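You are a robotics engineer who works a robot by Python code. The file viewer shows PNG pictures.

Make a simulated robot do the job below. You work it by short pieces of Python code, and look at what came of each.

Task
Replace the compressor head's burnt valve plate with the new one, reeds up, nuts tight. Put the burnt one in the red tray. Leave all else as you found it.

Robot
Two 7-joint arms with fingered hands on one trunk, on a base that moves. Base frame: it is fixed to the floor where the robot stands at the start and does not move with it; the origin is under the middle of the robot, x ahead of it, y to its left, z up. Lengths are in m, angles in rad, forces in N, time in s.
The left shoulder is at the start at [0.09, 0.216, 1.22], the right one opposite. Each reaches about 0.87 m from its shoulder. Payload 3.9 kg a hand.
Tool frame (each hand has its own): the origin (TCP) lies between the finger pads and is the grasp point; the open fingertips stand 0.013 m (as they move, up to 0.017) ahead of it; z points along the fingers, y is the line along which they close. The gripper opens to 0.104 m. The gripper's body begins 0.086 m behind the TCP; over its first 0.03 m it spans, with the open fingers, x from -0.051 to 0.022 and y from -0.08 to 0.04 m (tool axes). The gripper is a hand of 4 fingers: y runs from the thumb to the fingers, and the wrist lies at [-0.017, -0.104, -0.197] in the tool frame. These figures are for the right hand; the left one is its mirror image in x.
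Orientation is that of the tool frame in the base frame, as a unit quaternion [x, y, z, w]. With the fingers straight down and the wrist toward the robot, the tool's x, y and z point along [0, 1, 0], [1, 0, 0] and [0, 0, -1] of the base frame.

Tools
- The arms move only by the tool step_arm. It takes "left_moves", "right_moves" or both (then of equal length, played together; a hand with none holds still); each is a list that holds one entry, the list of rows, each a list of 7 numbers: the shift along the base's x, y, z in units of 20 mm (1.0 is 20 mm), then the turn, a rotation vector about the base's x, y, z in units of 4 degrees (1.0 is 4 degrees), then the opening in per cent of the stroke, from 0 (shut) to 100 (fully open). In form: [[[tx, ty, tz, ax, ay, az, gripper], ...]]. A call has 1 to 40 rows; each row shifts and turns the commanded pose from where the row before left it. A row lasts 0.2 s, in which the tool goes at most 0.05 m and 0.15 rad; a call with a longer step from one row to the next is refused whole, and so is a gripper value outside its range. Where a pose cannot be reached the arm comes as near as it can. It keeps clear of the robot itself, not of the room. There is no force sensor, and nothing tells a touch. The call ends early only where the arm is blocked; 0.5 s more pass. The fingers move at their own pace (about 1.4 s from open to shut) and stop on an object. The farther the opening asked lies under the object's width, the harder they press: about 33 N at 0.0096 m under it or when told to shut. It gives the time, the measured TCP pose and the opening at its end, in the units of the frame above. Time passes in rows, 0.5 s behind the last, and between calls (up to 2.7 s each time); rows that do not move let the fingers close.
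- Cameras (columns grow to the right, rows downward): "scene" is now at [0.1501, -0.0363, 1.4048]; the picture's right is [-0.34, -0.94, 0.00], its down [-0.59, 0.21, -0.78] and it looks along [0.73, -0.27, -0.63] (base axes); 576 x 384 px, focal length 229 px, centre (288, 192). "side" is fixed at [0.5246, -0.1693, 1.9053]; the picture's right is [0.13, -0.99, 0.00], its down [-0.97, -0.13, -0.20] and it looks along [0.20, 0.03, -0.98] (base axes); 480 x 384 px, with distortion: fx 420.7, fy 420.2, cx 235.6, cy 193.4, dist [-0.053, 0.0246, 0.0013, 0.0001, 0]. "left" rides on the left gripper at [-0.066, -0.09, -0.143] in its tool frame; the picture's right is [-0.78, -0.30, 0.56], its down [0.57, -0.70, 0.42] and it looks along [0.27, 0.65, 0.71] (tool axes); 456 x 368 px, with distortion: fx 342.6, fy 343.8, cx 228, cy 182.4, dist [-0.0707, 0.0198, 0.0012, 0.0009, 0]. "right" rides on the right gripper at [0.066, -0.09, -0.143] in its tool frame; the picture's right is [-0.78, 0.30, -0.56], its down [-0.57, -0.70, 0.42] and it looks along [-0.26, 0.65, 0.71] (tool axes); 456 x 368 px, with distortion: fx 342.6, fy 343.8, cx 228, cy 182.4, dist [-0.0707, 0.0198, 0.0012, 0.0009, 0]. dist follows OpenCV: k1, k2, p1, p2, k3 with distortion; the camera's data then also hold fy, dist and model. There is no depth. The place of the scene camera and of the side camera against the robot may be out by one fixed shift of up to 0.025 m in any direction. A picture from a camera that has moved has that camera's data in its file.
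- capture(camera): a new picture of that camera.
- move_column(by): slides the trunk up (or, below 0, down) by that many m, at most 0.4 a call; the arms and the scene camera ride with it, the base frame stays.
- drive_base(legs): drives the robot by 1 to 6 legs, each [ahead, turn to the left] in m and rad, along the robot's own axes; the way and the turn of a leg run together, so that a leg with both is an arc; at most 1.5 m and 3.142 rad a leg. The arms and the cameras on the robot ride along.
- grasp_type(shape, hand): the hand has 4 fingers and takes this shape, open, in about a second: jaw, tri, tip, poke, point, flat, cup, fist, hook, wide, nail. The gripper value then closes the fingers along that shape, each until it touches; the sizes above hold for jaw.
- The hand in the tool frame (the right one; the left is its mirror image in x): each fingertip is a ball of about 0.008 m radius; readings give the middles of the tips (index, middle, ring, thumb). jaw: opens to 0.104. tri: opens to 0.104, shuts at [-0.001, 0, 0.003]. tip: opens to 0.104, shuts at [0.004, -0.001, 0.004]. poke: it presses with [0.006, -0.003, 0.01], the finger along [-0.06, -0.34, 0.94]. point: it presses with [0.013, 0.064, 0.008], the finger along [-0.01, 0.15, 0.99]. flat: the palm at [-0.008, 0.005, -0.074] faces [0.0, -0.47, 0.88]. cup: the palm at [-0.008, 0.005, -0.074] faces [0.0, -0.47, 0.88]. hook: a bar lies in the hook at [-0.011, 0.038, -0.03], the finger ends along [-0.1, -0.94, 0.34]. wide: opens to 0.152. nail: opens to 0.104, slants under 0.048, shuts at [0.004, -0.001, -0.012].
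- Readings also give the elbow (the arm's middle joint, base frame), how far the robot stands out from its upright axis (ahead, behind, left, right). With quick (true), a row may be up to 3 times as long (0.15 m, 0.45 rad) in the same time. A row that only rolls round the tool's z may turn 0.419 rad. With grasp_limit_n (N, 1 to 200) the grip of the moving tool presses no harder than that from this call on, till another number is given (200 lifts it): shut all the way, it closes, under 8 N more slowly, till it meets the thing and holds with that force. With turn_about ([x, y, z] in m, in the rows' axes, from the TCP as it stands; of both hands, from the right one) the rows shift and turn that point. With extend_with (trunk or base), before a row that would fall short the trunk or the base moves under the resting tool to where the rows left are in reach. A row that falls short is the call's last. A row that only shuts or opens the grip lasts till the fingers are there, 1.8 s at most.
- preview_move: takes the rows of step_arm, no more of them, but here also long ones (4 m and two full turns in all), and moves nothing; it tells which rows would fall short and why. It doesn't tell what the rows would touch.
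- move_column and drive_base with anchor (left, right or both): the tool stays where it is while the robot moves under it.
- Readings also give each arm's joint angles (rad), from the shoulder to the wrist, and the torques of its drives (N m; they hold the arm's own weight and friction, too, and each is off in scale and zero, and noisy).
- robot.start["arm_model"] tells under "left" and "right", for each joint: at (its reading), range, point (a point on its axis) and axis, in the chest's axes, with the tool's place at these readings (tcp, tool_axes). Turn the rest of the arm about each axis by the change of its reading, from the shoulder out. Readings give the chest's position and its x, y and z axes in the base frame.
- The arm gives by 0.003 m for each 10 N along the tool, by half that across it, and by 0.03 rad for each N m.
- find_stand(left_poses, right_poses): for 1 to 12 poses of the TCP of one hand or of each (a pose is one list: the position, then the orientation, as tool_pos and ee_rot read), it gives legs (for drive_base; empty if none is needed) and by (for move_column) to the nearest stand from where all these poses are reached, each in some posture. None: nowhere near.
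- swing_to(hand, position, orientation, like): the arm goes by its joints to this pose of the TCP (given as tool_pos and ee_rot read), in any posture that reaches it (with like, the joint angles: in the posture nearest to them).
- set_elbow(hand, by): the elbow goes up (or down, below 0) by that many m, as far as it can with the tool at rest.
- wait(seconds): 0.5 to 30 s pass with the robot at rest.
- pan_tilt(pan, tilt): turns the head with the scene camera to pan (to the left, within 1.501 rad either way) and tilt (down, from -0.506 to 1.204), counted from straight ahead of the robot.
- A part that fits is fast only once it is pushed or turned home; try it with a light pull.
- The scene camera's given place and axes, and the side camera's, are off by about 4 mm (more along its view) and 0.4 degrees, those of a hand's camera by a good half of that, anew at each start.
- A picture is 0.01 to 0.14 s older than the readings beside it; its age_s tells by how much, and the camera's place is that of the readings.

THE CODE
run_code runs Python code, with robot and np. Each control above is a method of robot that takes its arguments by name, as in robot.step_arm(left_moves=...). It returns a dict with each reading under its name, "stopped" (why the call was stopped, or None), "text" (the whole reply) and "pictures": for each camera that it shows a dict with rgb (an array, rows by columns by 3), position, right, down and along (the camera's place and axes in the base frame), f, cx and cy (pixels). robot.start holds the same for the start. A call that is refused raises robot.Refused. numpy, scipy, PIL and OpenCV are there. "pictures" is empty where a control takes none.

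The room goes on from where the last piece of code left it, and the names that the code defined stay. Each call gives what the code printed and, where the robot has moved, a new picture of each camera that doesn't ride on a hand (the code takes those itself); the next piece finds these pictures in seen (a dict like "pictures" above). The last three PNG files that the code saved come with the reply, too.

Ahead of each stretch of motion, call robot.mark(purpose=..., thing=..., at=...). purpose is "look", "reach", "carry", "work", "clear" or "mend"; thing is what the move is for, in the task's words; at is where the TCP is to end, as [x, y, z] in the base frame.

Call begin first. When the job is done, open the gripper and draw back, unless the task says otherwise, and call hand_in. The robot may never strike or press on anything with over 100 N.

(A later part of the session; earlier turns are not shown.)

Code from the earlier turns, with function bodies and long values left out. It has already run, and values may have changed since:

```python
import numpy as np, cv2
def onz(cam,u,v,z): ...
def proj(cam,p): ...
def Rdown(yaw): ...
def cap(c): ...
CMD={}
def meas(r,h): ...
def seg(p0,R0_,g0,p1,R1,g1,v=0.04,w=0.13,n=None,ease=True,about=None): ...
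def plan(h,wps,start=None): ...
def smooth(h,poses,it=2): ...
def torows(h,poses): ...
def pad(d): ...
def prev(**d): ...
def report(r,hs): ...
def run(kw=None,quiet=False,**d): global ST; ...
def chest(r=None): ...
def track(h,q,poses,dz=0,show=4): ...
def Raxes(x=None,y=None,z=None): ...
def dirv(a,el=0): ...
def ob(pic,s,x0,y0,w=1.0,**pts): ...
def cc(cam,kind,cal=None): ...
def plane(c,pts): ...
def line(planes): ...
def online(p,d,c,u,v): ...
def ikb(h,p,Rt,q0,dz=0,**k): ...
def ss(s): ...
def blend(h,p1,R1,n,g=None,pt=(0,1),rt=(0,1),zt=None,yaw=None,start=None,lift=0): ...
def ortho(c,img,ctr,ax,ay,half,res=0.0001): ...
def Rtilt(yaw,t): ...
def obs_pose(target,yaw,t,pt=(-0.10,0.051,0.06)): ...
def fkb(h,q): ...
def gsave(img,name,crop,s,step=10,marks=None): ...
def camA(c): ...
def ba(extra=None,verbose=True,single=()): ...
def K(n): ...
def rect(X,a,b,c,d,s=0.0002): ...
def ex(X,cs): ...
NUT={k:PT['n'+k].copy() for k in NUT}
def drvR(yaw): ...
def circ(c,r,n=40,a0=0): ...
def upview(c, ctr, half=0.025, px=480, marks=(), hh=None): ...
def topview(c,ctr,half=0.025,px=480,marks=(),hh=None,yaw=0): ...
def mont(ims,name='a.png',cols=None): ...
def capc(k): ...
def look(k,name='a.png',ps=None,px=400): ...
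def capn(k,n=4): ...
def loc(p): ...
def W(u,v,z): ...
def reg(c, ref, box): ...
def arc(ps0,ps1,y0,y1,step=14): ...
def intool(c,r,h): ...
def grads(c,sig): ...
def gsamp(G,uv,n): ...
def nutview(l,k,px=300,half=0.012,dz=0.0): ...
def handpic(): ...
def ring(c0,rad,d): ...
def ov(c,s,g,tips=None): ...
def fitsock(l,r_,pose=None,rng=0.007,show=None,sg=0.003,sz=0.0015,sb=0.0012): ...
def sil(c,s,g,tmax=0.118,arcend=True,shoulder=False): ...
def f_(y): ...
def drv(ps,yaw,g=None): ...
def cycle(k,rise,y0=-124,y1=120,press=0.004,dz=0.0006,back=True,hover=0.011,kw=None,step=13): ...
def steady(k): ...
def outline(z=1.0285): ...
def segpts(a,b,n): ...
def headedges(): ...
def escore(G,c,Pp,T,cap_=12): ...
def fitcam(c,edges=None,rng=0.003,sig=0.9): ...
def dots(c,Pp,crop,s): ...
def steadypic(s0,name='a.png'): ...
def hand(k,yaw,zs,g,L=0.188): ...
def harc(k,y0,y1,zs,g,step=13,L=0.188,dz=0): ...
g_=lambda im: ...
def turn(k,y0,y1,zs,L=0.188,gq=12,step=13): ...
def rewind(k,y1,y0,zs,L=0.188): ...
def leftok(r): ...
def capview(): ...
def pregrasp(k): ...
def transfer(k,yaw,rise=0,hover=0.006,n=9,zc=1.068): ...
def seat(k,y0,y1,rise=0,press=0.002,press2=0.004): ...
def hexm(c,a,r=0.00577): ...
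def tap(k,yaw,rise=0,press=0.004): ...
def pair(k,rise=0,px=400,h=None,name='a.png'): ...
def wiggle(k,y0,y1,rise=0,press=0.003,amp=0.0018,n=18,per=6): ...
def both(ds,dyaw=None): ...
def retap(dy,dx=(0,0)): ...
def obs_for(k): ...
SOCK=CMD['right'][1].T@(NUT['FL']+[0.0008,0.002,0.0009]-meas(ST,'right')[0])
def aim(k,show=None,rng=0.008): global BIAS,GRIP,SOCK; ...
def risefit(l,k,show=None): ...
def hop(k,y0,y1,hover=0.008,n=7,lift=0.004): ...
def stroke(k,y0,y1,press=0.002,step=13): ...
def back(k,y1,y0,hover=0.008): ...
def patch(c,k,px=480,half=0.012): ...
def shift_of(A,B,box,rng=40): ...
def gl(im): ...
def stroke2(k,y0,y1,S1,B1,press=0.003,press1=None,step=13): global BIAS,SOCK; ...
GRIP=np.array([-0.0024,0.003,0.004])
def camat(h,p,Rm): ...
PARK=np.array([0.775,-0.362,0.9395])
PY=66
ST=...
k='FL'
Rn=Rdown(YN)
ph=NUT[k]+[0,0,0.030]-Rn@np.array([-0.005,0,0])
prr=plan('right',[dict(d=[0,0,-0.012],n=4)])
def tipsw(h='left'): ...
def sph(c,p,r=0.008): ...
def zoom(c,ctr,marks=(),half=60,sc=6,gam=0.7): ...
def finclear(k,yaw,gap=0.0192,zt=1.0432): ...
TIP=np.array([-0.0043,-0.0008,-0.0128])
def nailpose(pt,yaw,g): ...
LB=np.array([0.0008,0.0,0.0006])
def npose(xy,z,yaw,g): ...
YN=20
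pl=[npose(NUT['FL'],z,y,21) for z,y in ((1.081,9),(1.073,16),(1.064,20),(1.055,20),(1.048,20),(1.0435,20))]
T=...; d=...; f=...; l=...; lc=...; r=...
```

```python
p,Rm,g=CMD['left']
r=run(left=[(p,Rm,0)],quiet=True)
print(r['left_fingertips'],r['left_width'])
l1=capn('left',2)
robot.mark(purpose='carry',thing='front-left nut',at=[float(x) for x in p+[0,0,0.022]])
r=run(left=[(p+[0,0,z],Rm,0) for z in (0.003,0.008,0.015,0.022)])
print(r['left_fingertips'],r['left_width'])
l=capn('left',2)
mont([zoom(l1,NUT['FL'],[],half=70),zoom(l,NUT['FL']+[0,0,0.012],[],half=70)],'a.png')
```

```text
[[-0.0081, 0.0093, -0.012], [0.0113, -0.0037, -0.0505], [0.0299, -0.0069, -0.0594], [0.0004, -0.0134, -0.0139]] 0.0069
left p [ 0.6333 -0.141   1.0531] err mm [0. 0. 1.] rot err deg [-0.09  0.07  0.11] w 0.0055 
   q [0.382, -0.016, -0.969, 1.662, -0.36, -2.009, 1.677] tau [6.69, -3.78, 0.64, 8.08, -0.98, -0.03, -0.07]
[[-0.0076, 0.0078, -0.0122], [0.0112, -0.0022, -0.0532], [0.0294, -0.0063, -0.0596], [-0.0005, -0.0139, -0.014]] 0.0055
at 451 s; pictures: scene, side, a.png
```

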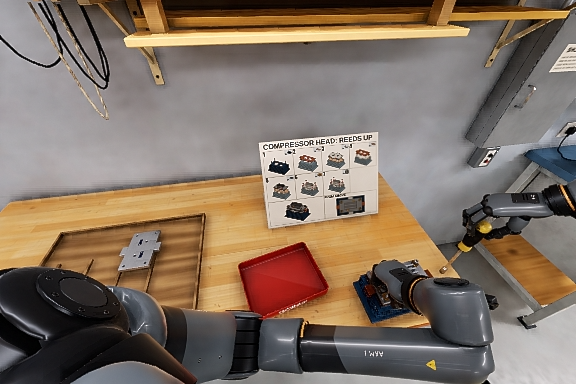

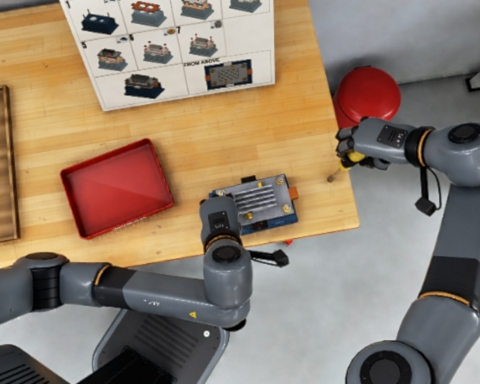

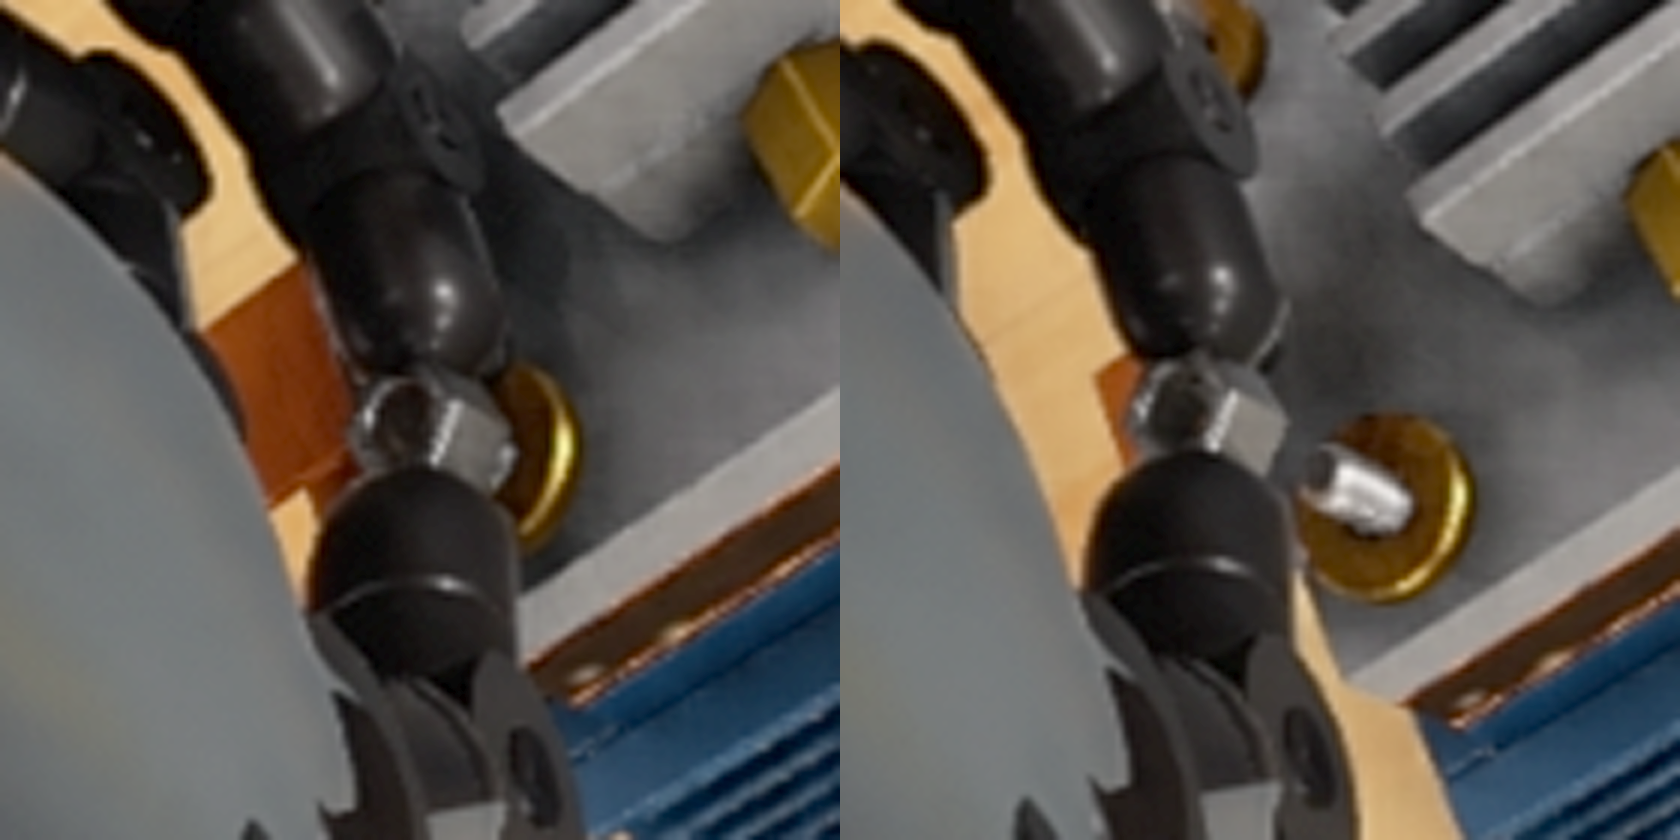

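```python
SPOT={'FL':W(0.175,0.141,0),'BL':W(0.175,0.118,0),'BR':W(0.175,0.095,0),'FR':W(0.175,0.072,0)}
for k_ in SPOT:
    p,Rm,g=npose(SPOT[k_],0.944,20,0);print(k_,ikb('left',p,Rm,np.array(ST['left_joint angles']),iters=60))
p,Rm,g=npose(SPOT['FL'],0.952,20,0)
pl=blend('left',p,Rm,10,pt=(0,0.75),zt=(0.3,1))+[npose(SPOT['FL'],z,20,0) for z in (0.948,0.9455,0.944)]
for x in pl: print(np.round(loc(x[0]+x[1]@TIP),3),end=' ')
r=prev(left=pl)
if 'every row' in r['text']:
    robot.mark(purpose='carry',thing='front-left nut',at=[float(x) for x in pl[-1][0]])
    r=run(left=pl);print(r['left_fingertips'],r['left_width'])
    l=capn('left',2);T=tipsw()
    mont([zoom(l,(T[0]+T[3])/2,[],half=70)],'a.png')
```

```text
FL (array([ 0.2641,  0.3532, -0.7319,  1.5325, -0.2107, -1.4762,  1.5771]), np.float64(2.0858002646727756e-05))
BL (array([ 0.3275,  0.312 , -0.7474,  1.4521, -0.1987, -1.4731,  1.5906]), np.float64(2.057931448847625e-05))
BR (array([ 0.3891,  0.2644, -0.7555,  1.3634, -0.191 , -1.4634,  1.6002]), np.float64(2.0036343171850348e-05))
FR (array([ 0.4535,  0.2163, -0.7632,  1.2664, -0.1804, -1.4481,  1.6121]), np.float64(1.934109695304756e-05))
[-0.015  0.068  1.065] [0.012 0.079 1.065] [0.045 0.091 1.065] [0.081 0.105 1.055] [0.116 0.119 1.039] [0.146 0.13  1.019] [0.168 0.139 0.997] [0.174 0.141 0.977] [0.174 0.141 0.961] [0.174 0.141 0.951] [0.174 0.141 0.947] [0.174 0.141 0.945] [0.174 0.141 0.943] every row is in reach
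left fingertips at the last pose, as now bent (base frame): [[0.807, 0.001, 0.943], [0.79, 0.015, 0.984], [0.781, 0.032, 0.991], [0.784, 0.001, 0.944]]
left p [0.7977 0.0056 0.9345] err mm [ 1.1 -0.2  3.9] rot err deg [-0.1  -0.35  0.2 ] w 0.0059 
   q [0.262, 0.347, -0.723, 1.538, -0.22, -1.48, 1.569] tau [5.1, 1.39, 0.43, 6.27, -0.19, 0.12, -0.09]
[[-0.0086, 0.0067, -0.0123], [0.0112, -0.0022, -0.0532], [0.0294, -0.0063, -0.0596], [-0.0008, -0.0143, -0.0147]] 0.0059
at 454 s; pictures: scene, side, a.png
```

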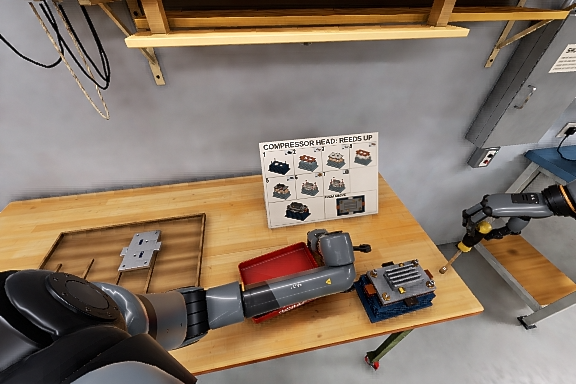

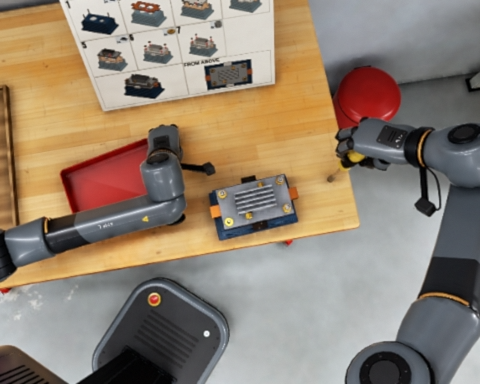

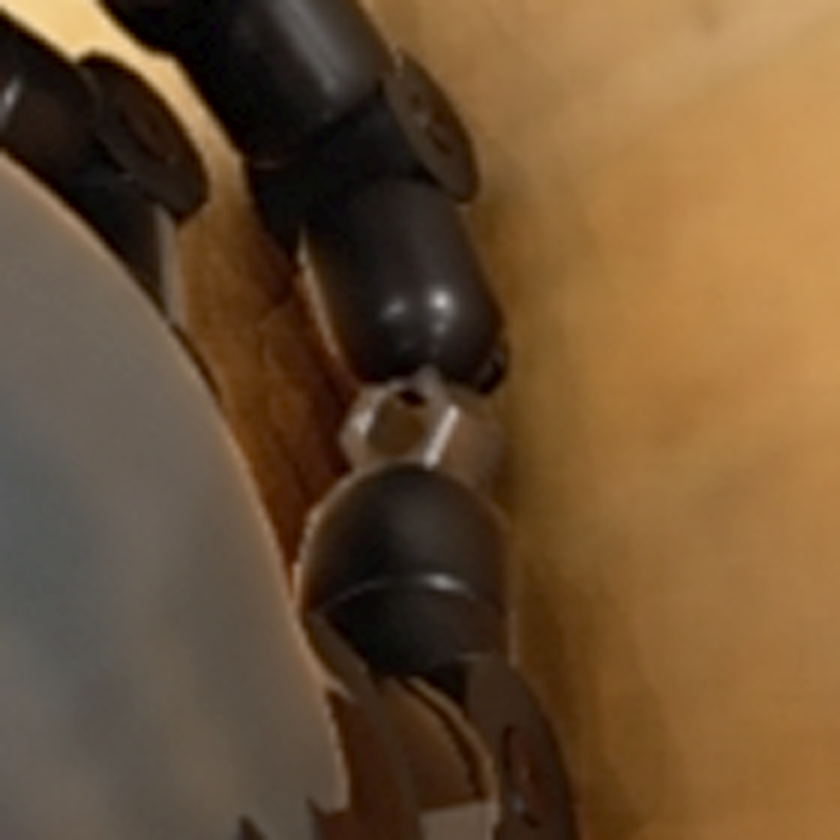

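```python
robot.mark(purpose='clear',thing='front-left nut',at=[float(x) for x in npose(SPOT['FL'],0.965,20,21)[0]])
r=run(left=[npose(SPOT['FL'],0.9465,20,0),npose(SPOT['FL'],0.9465,20,21)]+[npose(SPOT['FL'],z,20,21) for z in (0.952,0.966)],quiet=True)
l=capn('left',2);s=capn('scene',3)
mont([zoom(l,SPOT['FL']+[0,0,0.945],[circ(SPOT['FL']+[0,0,0.9455],0.0053)],half=70)],'a.png')
```

```text
at 457 s; pictures: scene, side, a.png
```

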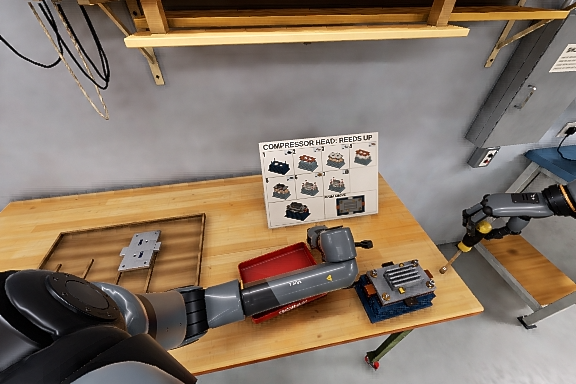

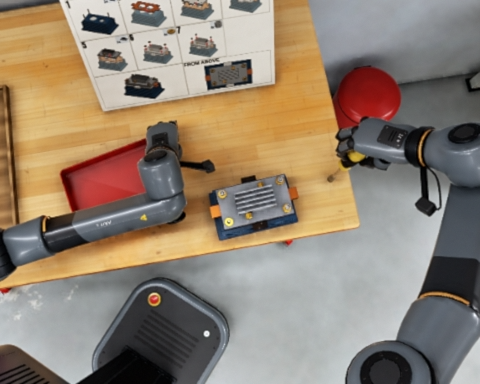

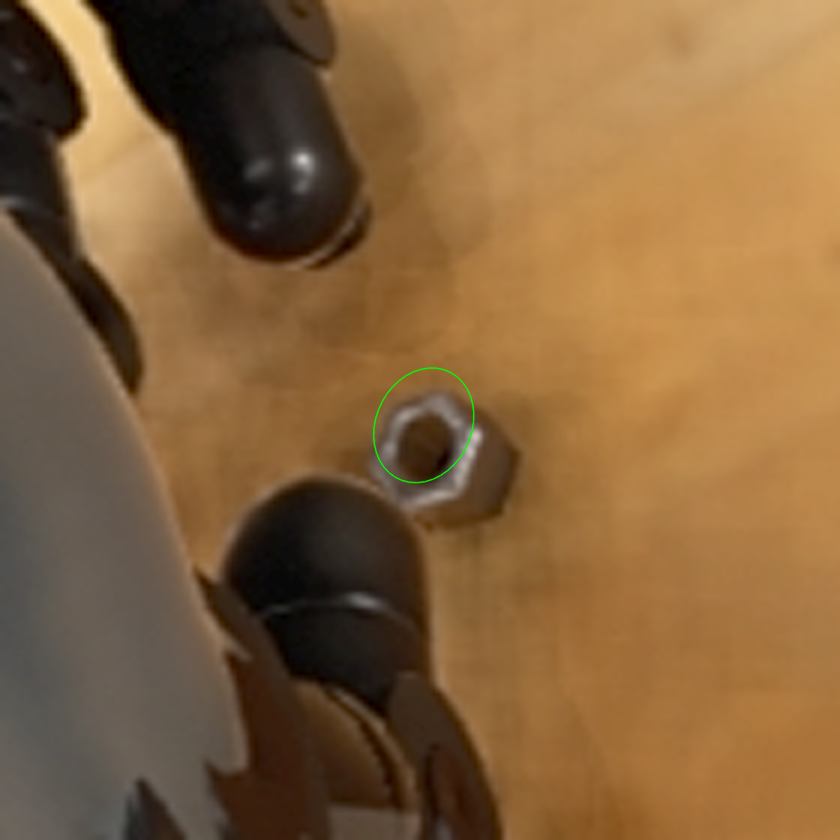

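```python
TIP=np.array([-0.0041,-0.0022,-0.013])
def gostud(k,yaw,zt=1.044,n=10,zh=1.072):
    p,Rm,g=npose(NUT[k],zh,yaw,21)
    return blend('left',p,Rm,n,g=21,pt=(0.22,1),zt=(0,0.62),rt=(0.1,1))+[npose(NUT[k],z,yaw,21) for z in (zh-0.009,zh-0.019,zt+0.003,zt)]
def takeoff(k,y0,y1,zt=1.044):
    n=int(np.ceil(abs(y1-y0)/8.0));pl=[npose(NUT[k],zt,y0,0)]
    if n: pl+=[npose(NUT[k],zt+0.0002*a,y0+(y1-y0)*a,0) for a in np.linspace(0,1,n+1)[1:]]
    return pl+[npose(NUT[k],zt+z,y1,0) for z in (0.003,0.008,0.015,0.024)]
k='BL'
pl=gostud(k,-25)
for x in pl: print(np.round(loc(x[0]+x[1]@TIP),3),end=' ')
r=prev(left=pl+takeoff(k,-25,20))
if 'every row' in r['text']:
    robot.mark(purpose='reach',thing='back-left nut',at=[float(x) for x in pl[-1][0]])
    r=run(left=pl)
    l1=capn('left',2);lc,d,f=fitcam(l1,rng=0.004,sig=0.8);T=tipsw()+d;off=(loc((T[0]+T[3])/2)-loc(NUT[k]))*1e3;print(d,f,np.round(off,1))
    ims=[zoom(l1,NUT[k],[],half=60)]
    if np.abs(off[:2]).max()<2.5 and not r['stopped']:
        robot.mark(purpose='work',thing='back-left nut',at=[float(x) for x in takeoff(k,-25,20)[-1][0]])
        r=run(left=takeoff(k,-25,20));print(r['left_fingertips'],r['left_width'])
        ims.append(zoom(capn('left',2),NUT[k]+[0,0,0.012],[],half=60))
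    mont(ims,'a.png')
```

```text
[0.173 0.142 0.976] [0.173 0.142 0.994] [0.165 0.137 1.016] [0.148 0.128 1.038] [0.127 0.116 1.058] [0.103 0.103 1.07 ] [0.079 0.09  1.071] [0.057 0.078 1.071] [0.04  0.068 1.071] [0.029 0.062 1.071] [0.029 0.062 1.062] [0.029 0.062 1.052] [0.029 0.062 1.046] [0.029 0.062 1.043] every row is in reach
left fingertips at the last pose, as now bent (base frame): [[0.71, -0.122, 1.066], [0.684, -0.11, 1.1], [0.674, -0.093, 1.108], [0.672, -0.127, 1.067]]
left p [ 0.6926 -0.1203  1.0308] err mm [-1.1  0.9  0.4] rot err deg [0.   0.   0.25] w 0.0213 
   q [0.349, 0.374, -0.913, 1.897, -0.054, -1.454, 1.061] tau [6.94, -0.19, 2.01, 8.05, -1.05, 0.34, 0.0]
[ 0.0004 -0.0013  0.    ] 17.585273434356704 [-0.7 -1.9  1.5]
left p [ 0.6917 -0.1188  1.0555] err mm [1.1 0.6 1.1] rot err deg [-0.03  0.16 -0.05] w 0.0052 
   q [0.407, 0.054, -0.852, 1.66, -0.321, -1.934, 1.588] tau [7.73, -2.53, 0.66, 8.11, -1.02, 0.0, -0.04]
[[-0.0077, 0.0087, -0.0118], [0.011, -0.0019, -0.0555], [0.0305, -0.0061, -0.0621], [-0.0005, -0.0132, -0.0131]] 0.0052
at 463 s; pictures: scene, side, a.png
```

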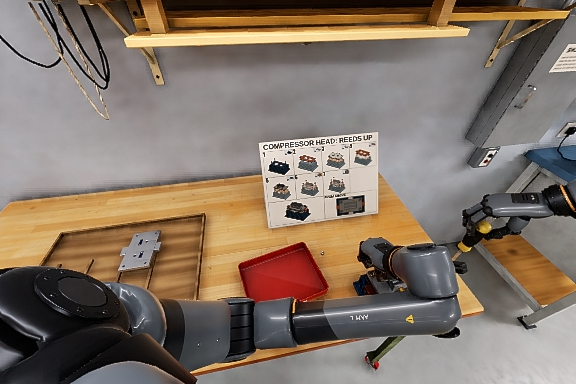

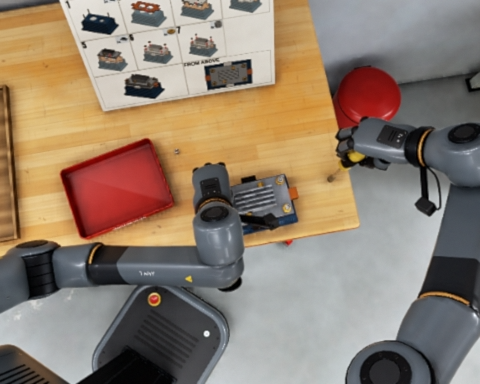

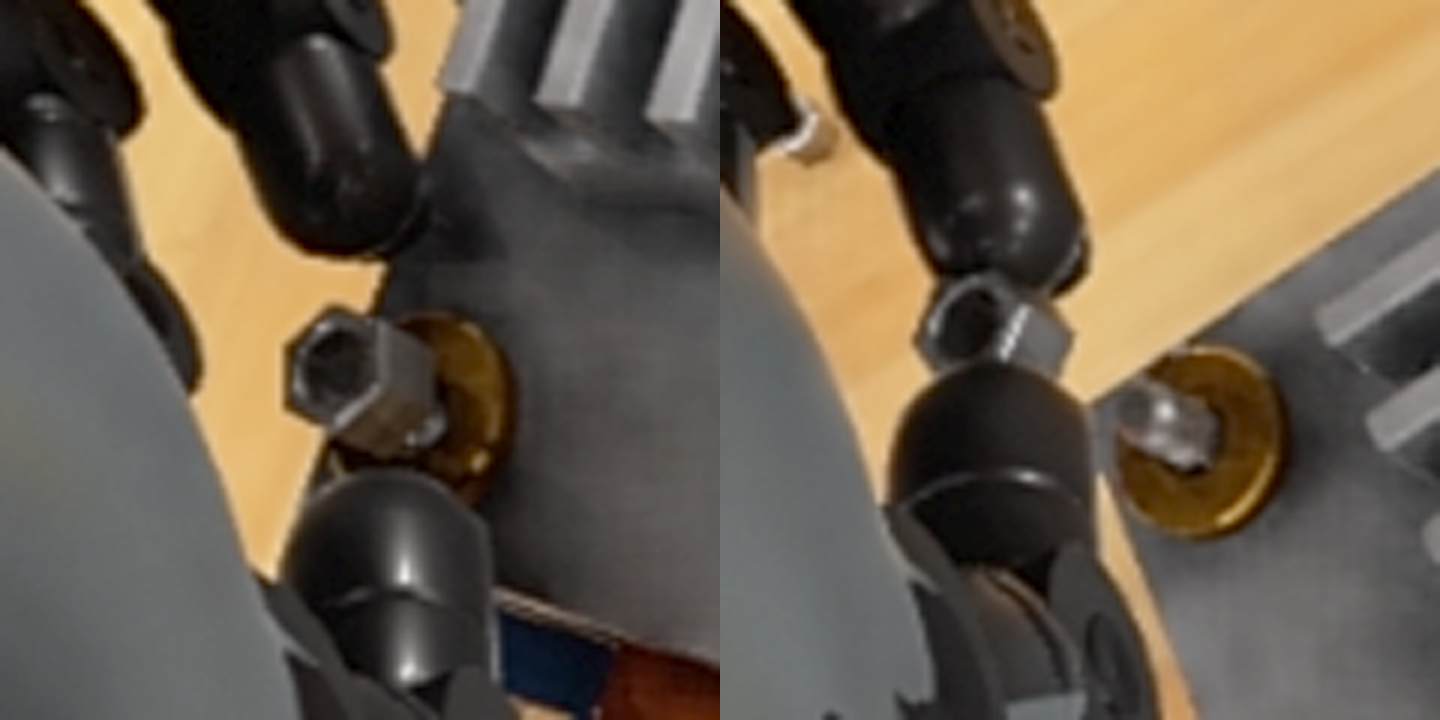

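```python
def setdown(k,yaw=20,n=9,zt=(0.3,1),pt=(0,0.75),zc=0.9458):
    p,Rm,g=npose(SPOT[k],0.954,yaw,0)
    pl=blend('left',p,Rm,n,g=0,pt=pt,zt=zt,rt=pt)+[npose(SPOT[k],z,yaw,0) for z in (0.950,0.9472,zc)]
    return pl
def letgo(k,yaw=20,zc=0.9458): return [npose(SPOT[k],zc,yaw,21)]+[npose(SPOT[k],z,yaw,21) for z in (0.952,0.966)]
pl=setdown('BL',n=8)
for x in pl: print(np.round(loc(x[0]+x[1]@TIP),3),end=' ')
robot.mark(purpose='carry',thing='back-left nut',at=[float(x) for x in pl[-1][0]])
r=run(left=pl);print(r['left_width'])
if not r['stopped'] and r['left_width']>0.003:
    robot.mark(purpose='clear',thing='back-left nut',at=[float(x) for x in letgo('BL')[-1][0]])
    r=run(left=letgo('BL'),quiet=True)
    l=capn('left',2);ims=[zoom(l,SPOT['BL']+[0,0,0.945],[],half=70,sc=5)]
    mont(ims,'a.png')
k='FR'
pl=gostud(k,-45,n=13,zh=1.078)
for x in pl: print(np.round(loc(x[0]+x[1]@TIP),3),end=' ')
r=prev(left=pl+takeoff(k,-45,40))
print([(y,round(finclear('FR',y),1),round(finclear('FR',y,0.0125),1)) for y in range(-55,55,10)])
```

```text
[0.045 0.068 1.067] [0.071 0.078 1.067] [0.102 0.09  1.061] [0.133 0.102 1.041] [0.159 0.112 1.016] [0.174 0.118 0.989] [0.174 0.118 0.967] [0.174 0.118 0.953] [0.174 0.118 0.949] [0.174 0.118 0.947] [0.174 0.118 0.945] left p [ 0.807  -0.0153  0.9349] err mm [0.8 0.1 2.7] rot err deg [-0.07 -0.09 -0.21] w 0.0057 
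   q [0.318, 0.293, -0.716, 1.454, -0.218, -1.471, 1.56] tau [6.28, 0.81, 0.67, 6.42, -0.36, 0.13, -0.08]
0.0057
[0.174 0.118 0.973] [0.174 0.118 0.986] [0.173 0.118 1.003] [0.161 0.107 1.021] [0.143 0.092 1.039] [0.121 0.072 1.056] [0.096 0.05  1.069] [0.069 0.027 1.077] [0.043 0.003 1.077] [ 0.018 -0.018  1.077] [-0.003 -0.037  1.077] [-0.02  -0.052  1.077] [-0.031 -0.062  1.077] [-0.031 -0.062  1.068] [-0.031 -0.062  1.058] [-0.031 -0.062  1.046] [-0.031 -0.062  1.043] every row is in reach
left fingertips at the last pose, as now bent (base frame): [[0.696, -0.252, 1.066], [0.667, -0.25, 1.1], [0.653, -0.238, 1.109], [0.663, -0.268, 1.067]]
[(-55, np.float64(0.2), np.float64(-0.1)), (-45, np.float64(3.6), np.float64(3.0)), (-35, np.float64(7.0), np.float64(5.7)), (-25, np.float64(10.3), np.float64(8.0)), (-15, np.float64(13.5), np.float64(10.3)), (-5, np.float64(16.6), np.float64(12.6)), (5, np.float64(19.4), np.float64(14.8)), (15, np.float64(18.8), np.float64(16.9)), (25, np.float64(15.1), np.float64(15.6)), (35, np.float64(9.4), np.float64(11.0)), (45, np.float64(3.5), np.float64(6.1))]
at 468 s; pictures: scene, side, a.png
```

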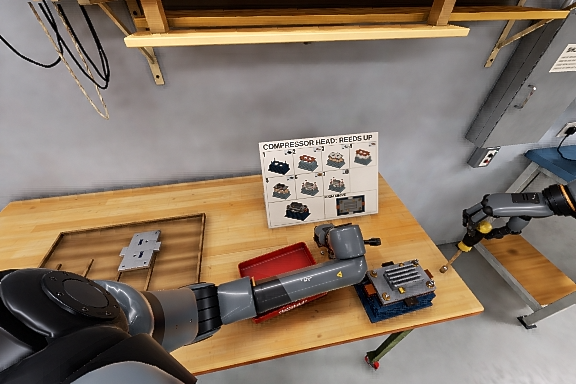

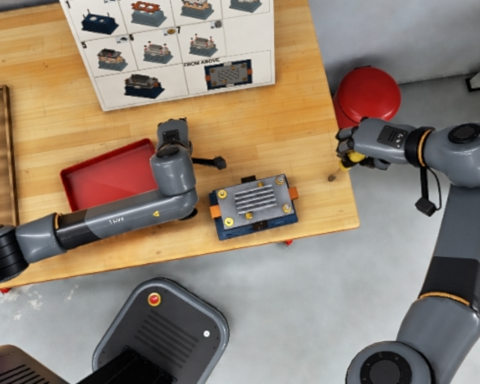

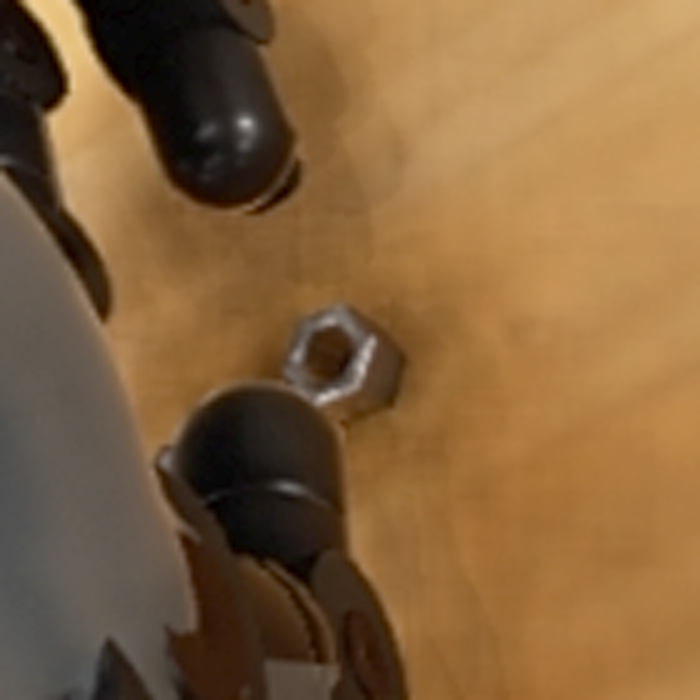

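```python
SPOT['FR'],SPOT['BR']=SPOT['BR'],SPOT['FR']
k='FR'
pl=gostud(k,-38,n=13,zh=1.078)
robot.mark(purpose='reach',thing='front-right nut',at=[float(x) for x in pl[-1][0]])
r=run(left=pl)
l1=capn('left',2);lc,d,f=fitcam(l1,rng=0.004,sig=0.8);T=tipsw()+d;off=(loc((T[0]+T[3])/2)-loc(NUT[k]))*1e3;print(d,f,np.round(off,1))
ims=[zoom(l1,NUT[k],[],half=60),zoom(capn('right',2),NUT[k],half=45,sc=8)]
mont(ims,'a.png')
```

```text
left p [ 0.6815 -0.2605  1.029 ] err mm [-0.8 -1.3 -1.4] rot err deg [-0.1  -0.05 -0.05] w 0.0217 
   q [0.747, 0.209, -1.119, 1.51, 0.185, -1.281, 1.105] tau [9.4, -0.34, 3.59, 7.06, -1.09, 0.37, 0.02]
[0.0008 0.0008 0.    ] 9.031871757308643 [-0.9 -1.5  0.2]
at 471 s; pictures: scene, side, a.png
```

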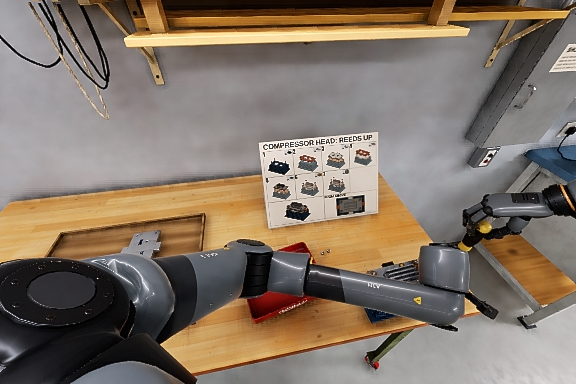

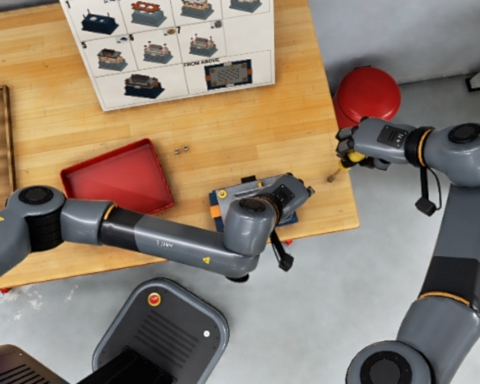

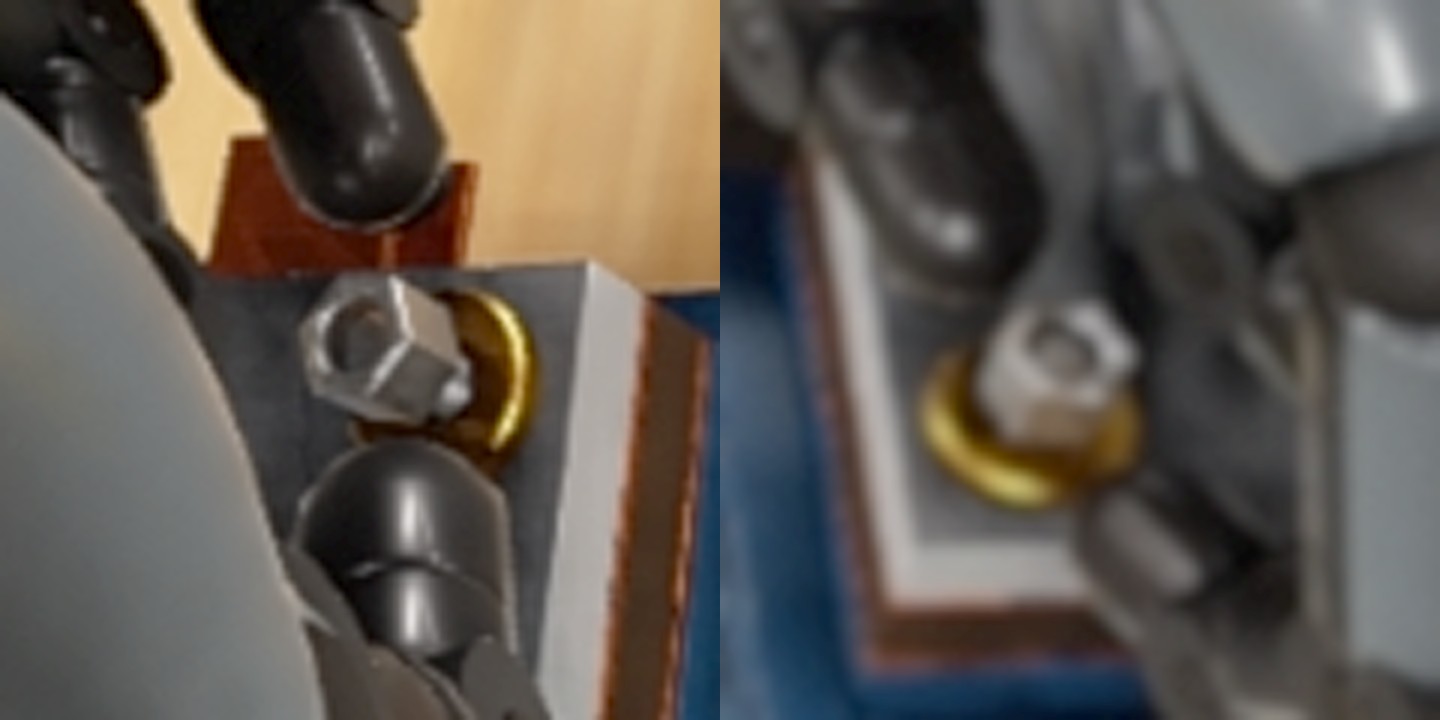

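```python
pl=takeoff(k,-38,42,zt=1.0445)
robot.mark(purpose='work',thing='front-right nut',at=[float(x) for x in pl[-1][0]])
r=run(left=pl);print(r['left_fingertips'],r['left_width'])
mont([zoom(capn('left',2),NUT[k]+[0,0,0.012],[],half=60),zoom(capn('right',2),NUT[k],half=45,sc=8)],'a.png')
```

```text
left p [ 0.6771 -0.2551  1.056 ] err mm [0.2 1.5 1.1] rot err deg [ 0.    0.   -0.26] w 0.001 
   q [1.134, -0.169, -1.216, 0.92, 0.571, -1.932, 2.368] tau [10.14, 0.54, 2.56, 4.36, -1.06, -0.46, -0.07]
[[-0.0083, 0.0035, -0.0129], [0.0107, -0.0026, -0.0555], [0.0301, -0.0052, -0.0635], [-0.0004, -0.0114, -0.0141]] 0.001
at 476 s; pictures: scene, side, a.png
```

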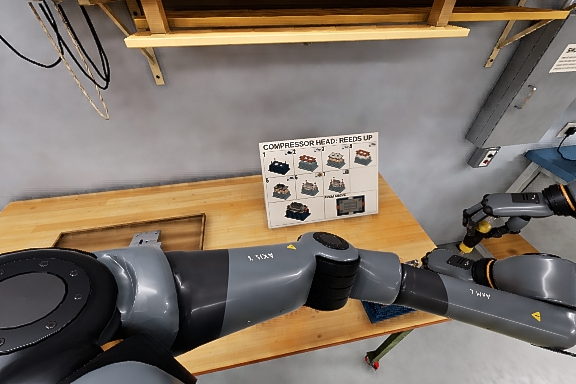

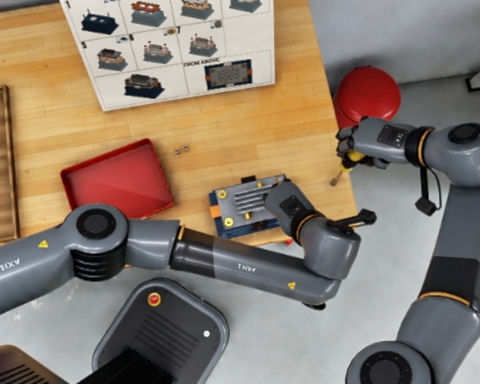

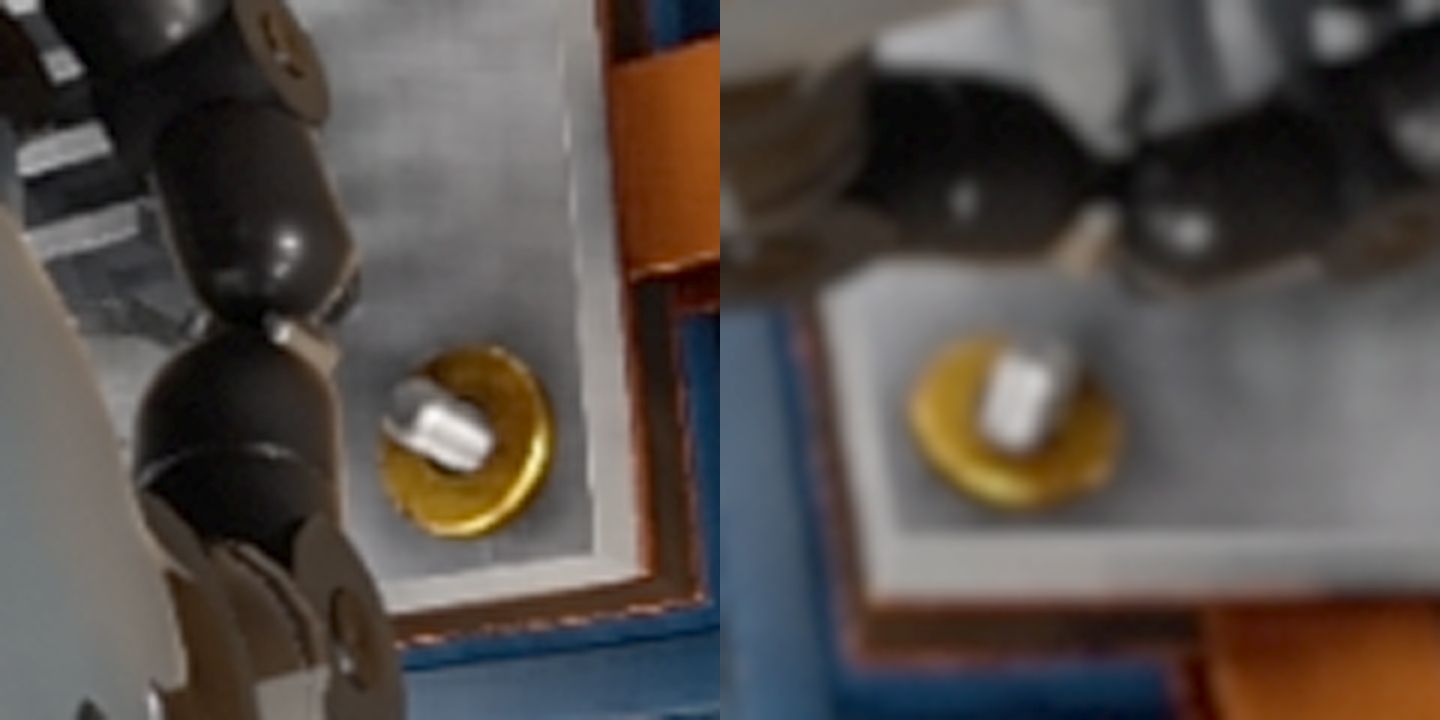

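```python
l=capn('left',6);rr=capn('right',6);T=tipsw();m=(T[0]+T[3])/2
mont([zoom(l,m,[],half=25,sc=14,gam=0.55),zoom(rr,m,[],half=25,sc=14,gam=0.55)],'a.png')
mont([g_(cv2.resize(x['rgb'],None,fx=2,fy=2,interpolation=cv2.INTER_CUBIC)) for x in (l,rr)],'b.png')
print(ST['right_fingertips'],ST['right_width'],ST['right_tool_pos'],ST['right_joint torques'])
```

```text
[[0.0085, 0.0172, 0.0044], [-0.0111, 0.0191, 0.0043], [-0.0302, -0.0038, -0.0646], [-0.0011, -0.0153, 0.0011]] 0.0184 [0.7715, -0.3673, 1.1389] [22.15, 6.05, 2.92, -5.64, 0.81, 0.34, 0.12]
at 476 s; pictures: a.png, b.png
```

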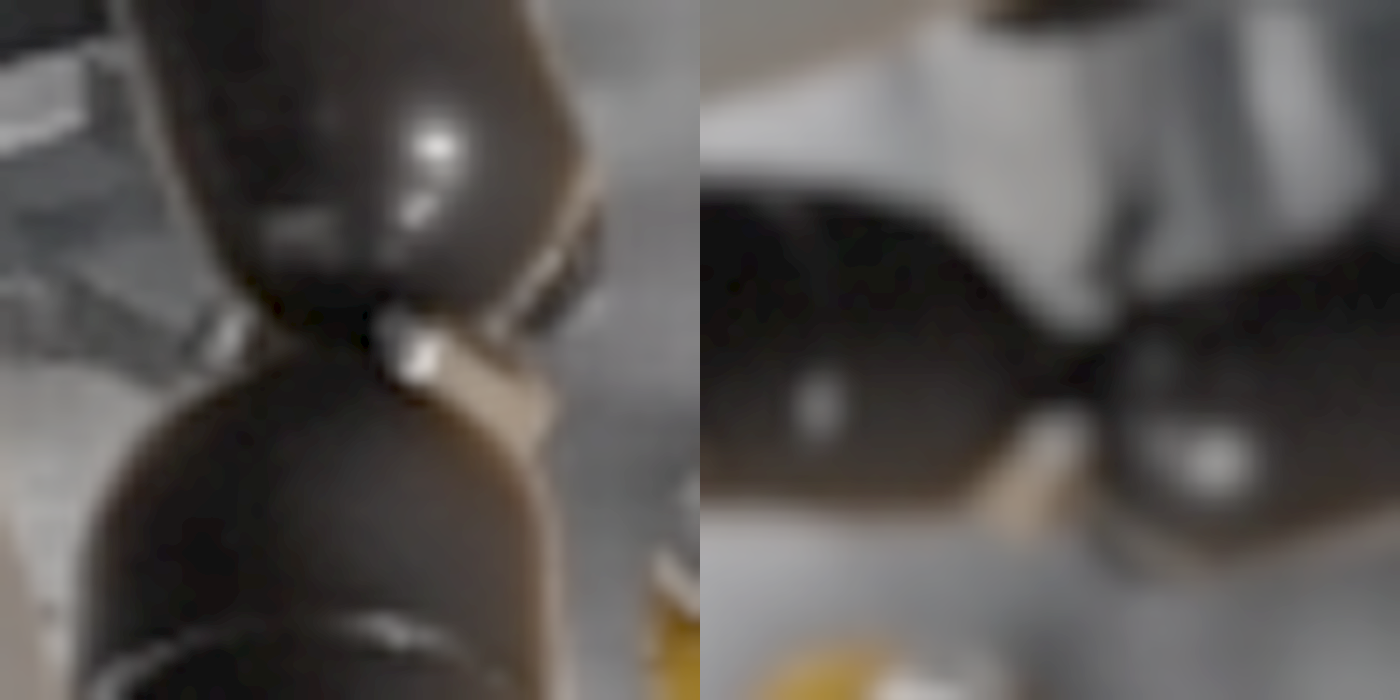

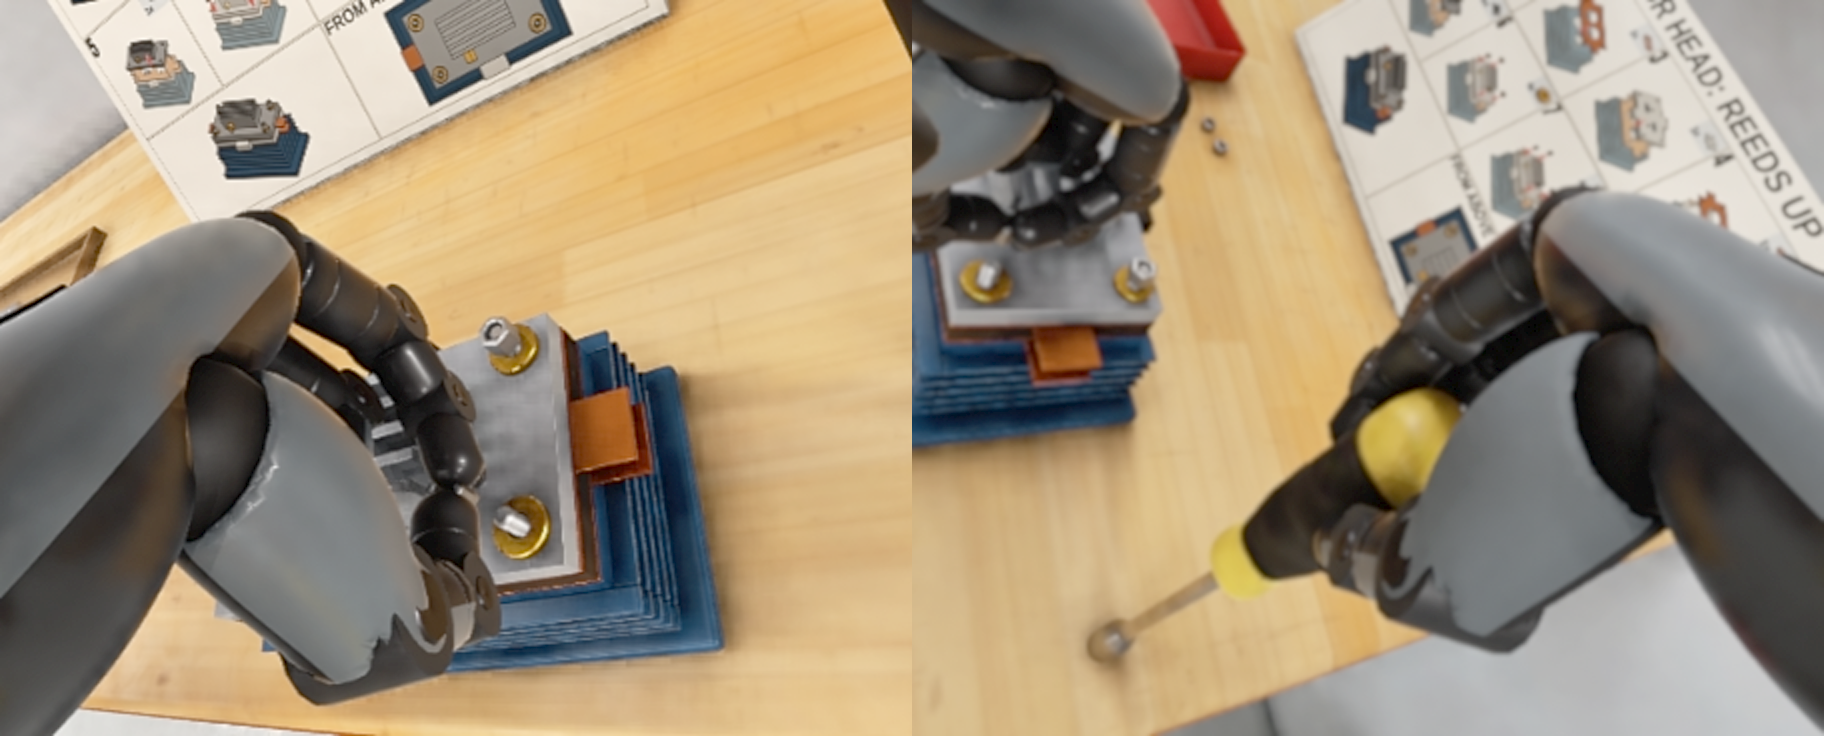

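```python
print(ST['chest position'],ST['chest axes'],ST['trunk travel left (down, up)'])
S0=SOCK.copy();G0=GRIP.copy();pm,Rm=meas(ST,'right')
sd=capn('side',6);s=capn('scene',6)
ps=onz(rr,1108/2-456,640/2,0.939);print('socket by right cam',ps,Rm.T@(ps-pm))
mont([zoom(sd,np.array([0.775,-0.362,1.03]),half=40,sc=9),zoom(s,np.array([0.775,-0.362,1.06]),half=40,sc=9),zoom(rr,pm,half=90,sc=4,gam=0.5)],'a.png')
print(SOCK,GRIP)
```

```text
[0.2205, 0.0753, 1.4074] [[0.9088, -0.4172, 0.0], [0.4172, 0.9088, -0.0001], [0.0, 0.0, 1.0]] [-0.859, 0.081]
socket by right cam [ 0.7692 -0.3694  0.939 ] [ 0.0046 -0.0162  0.1992]
[ 0.     -0.0095  0.1968] [-0.0024  0.003   0.004 ]
at 476 s; pictures: none, as the robot has not moved
```

```python
ims=[zoom(sd,np.array([0.775,-0.362,1.03]),half=40,sc=8),zoom(s,np.array([0.775,-0.362,1.06]),half=40,sc=8),zoom(rr,pm,half=80,sc=4,gam=0.5)]
mont(ims,'c.png')
```

```text
at 476 s; pictures: c.png
```

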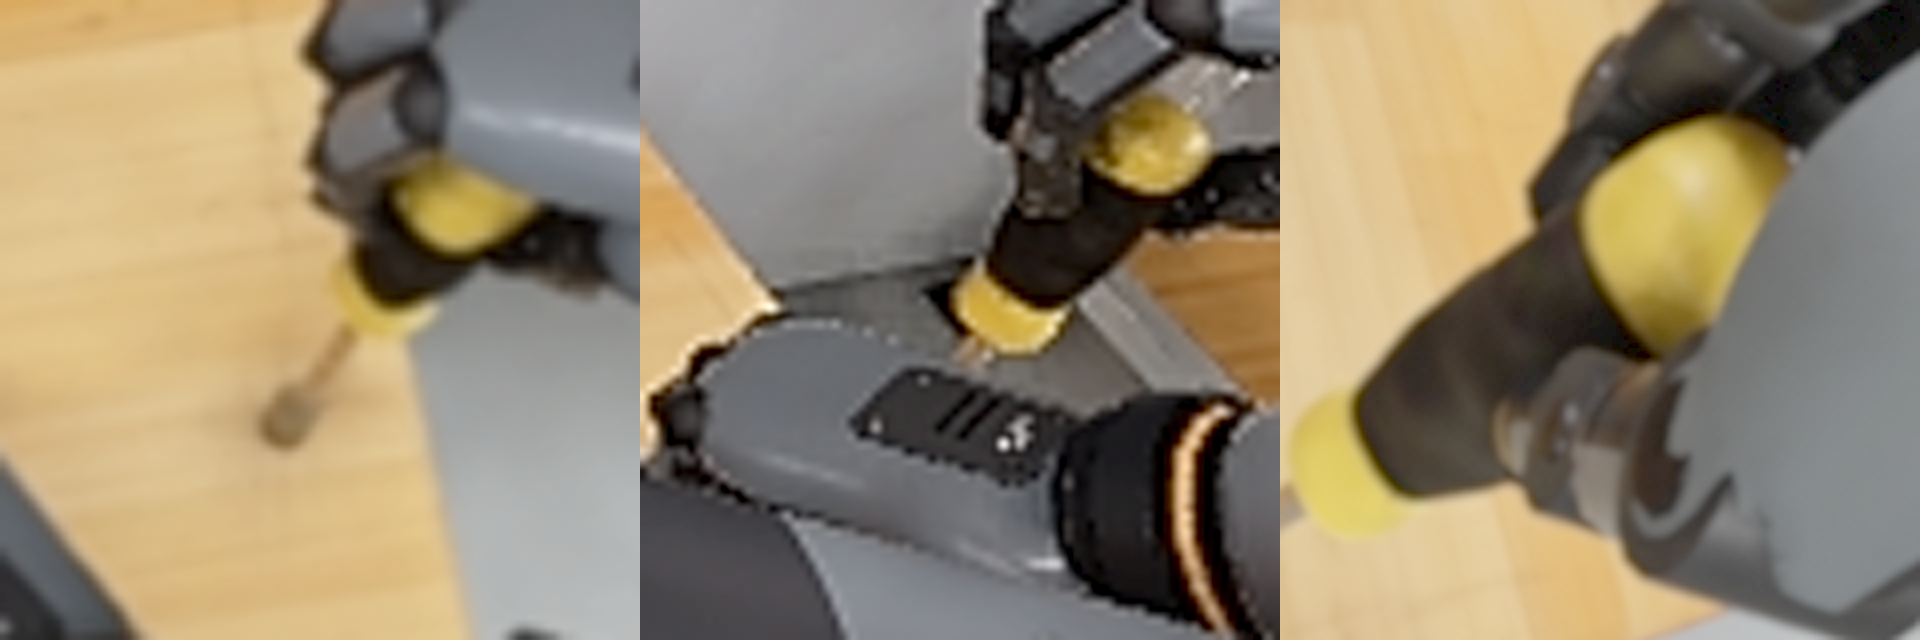

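```python
def carry_to(k,yaw=20,n=13,zh=1.082,z1=0.954,s0=0.08,s1=0.78,sd=0.55):
    p0,Ra,g=CMD['left'];t0=p0+Ra@TIP+LB;y0=np.degrees(np.arctan2(Ra[1,1],Ra[0,1]));out=[]
    for i in range(1,n+1):
        s=i/n;a=ss((s-s0)/(s1-s0));z=t0[2]+(zh-t0[2])*ss(s/0.18)+(z1-zh)*ss((s-sd)/(1-sd))
        out.append(npose(t0[:2]+(SPOT[k][:2]-t0[:2])*a,z,y0+(yaw-y0)*a,g))
    return out
pl=carry_to('FR',n=14)+[npose(SPOT['FR'],z,20,0) for z in (0.951,0.9485,0.9465)]
for x in pl: print(np.round(loc(x[0]+x[1]@TIP),3),end=' ')
r=prev(left=pl)
if 'every row' in r['text']:
    robot.mark(purpose='carry',thing='front-right nut',at=[float(x) for x in pl[-1][0]])
    r=run(left=pl);print(r['left_width'],r['left_fingertips'],r['right_fingertips'],r['right_width'])
    l=capn('left',2);ims=[zoom(l,SPOT['FR']+[0,0,0.945],[],half=50,sc=7)]
    mont(ims,'a.png')
```

```text
[-0.031 -0.062  1.073] [-0.021 -0.054  1.079] [-0.004 -0.041  1.081] [ 0.018 -0.024  1.081] [ 0.044 -0.005  1.081] [0.071 0.016 1.081] [0.099 0.037 1.081] [0.124 0.057 1.079] [0.147 0.074 1.063] [0.164 0.088 1.04 ] [0.174 0.095 1.013] [0.174 0.095 0.987] [0.174 0.095 0.966] [0.174 0.095 0.953] [0.174 0.095 0.95 ] [0.174 0.095 0.948] [0.174 0.095 0.946] every row is in reach
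left fingertips at the last pose, as now bent (base frame): [[0.821, -0.043, 0.946], [0.808, -0.027, 0.988], [0.8, -0.01, 0.996], [0.804, -0.04, 0.947]]
left p [ 0.8134 -0.0367  0.9345] err mm [-1.   0.2  1.6] rot err deg [-0.03  0.16 -0.05] w 0.001 
   q [0.923, 0.661, -1.538, 1.524, 0.48, -1.391, 2.164] tau [9.16, 3.53, 3.38, 1.81, -0.73, -0.09, -0.03]
0.001 [[-0.0081, 0.0042, -0.0121], [0.0107, -0.0026, -0.0555], [0.0301, -0.0052, -0.0635], [-0.0009, -0.0115, -0.014]] [[0.0085, 0.0172, 0.0044], [-0.0111, 0.0191, 0.0043], [-0.0302, -0.0038, -0.0646], [-0.0005, -0.0155, 0.0007]] 0.0184
at 480 s; pictures: scene, side, a.png
```

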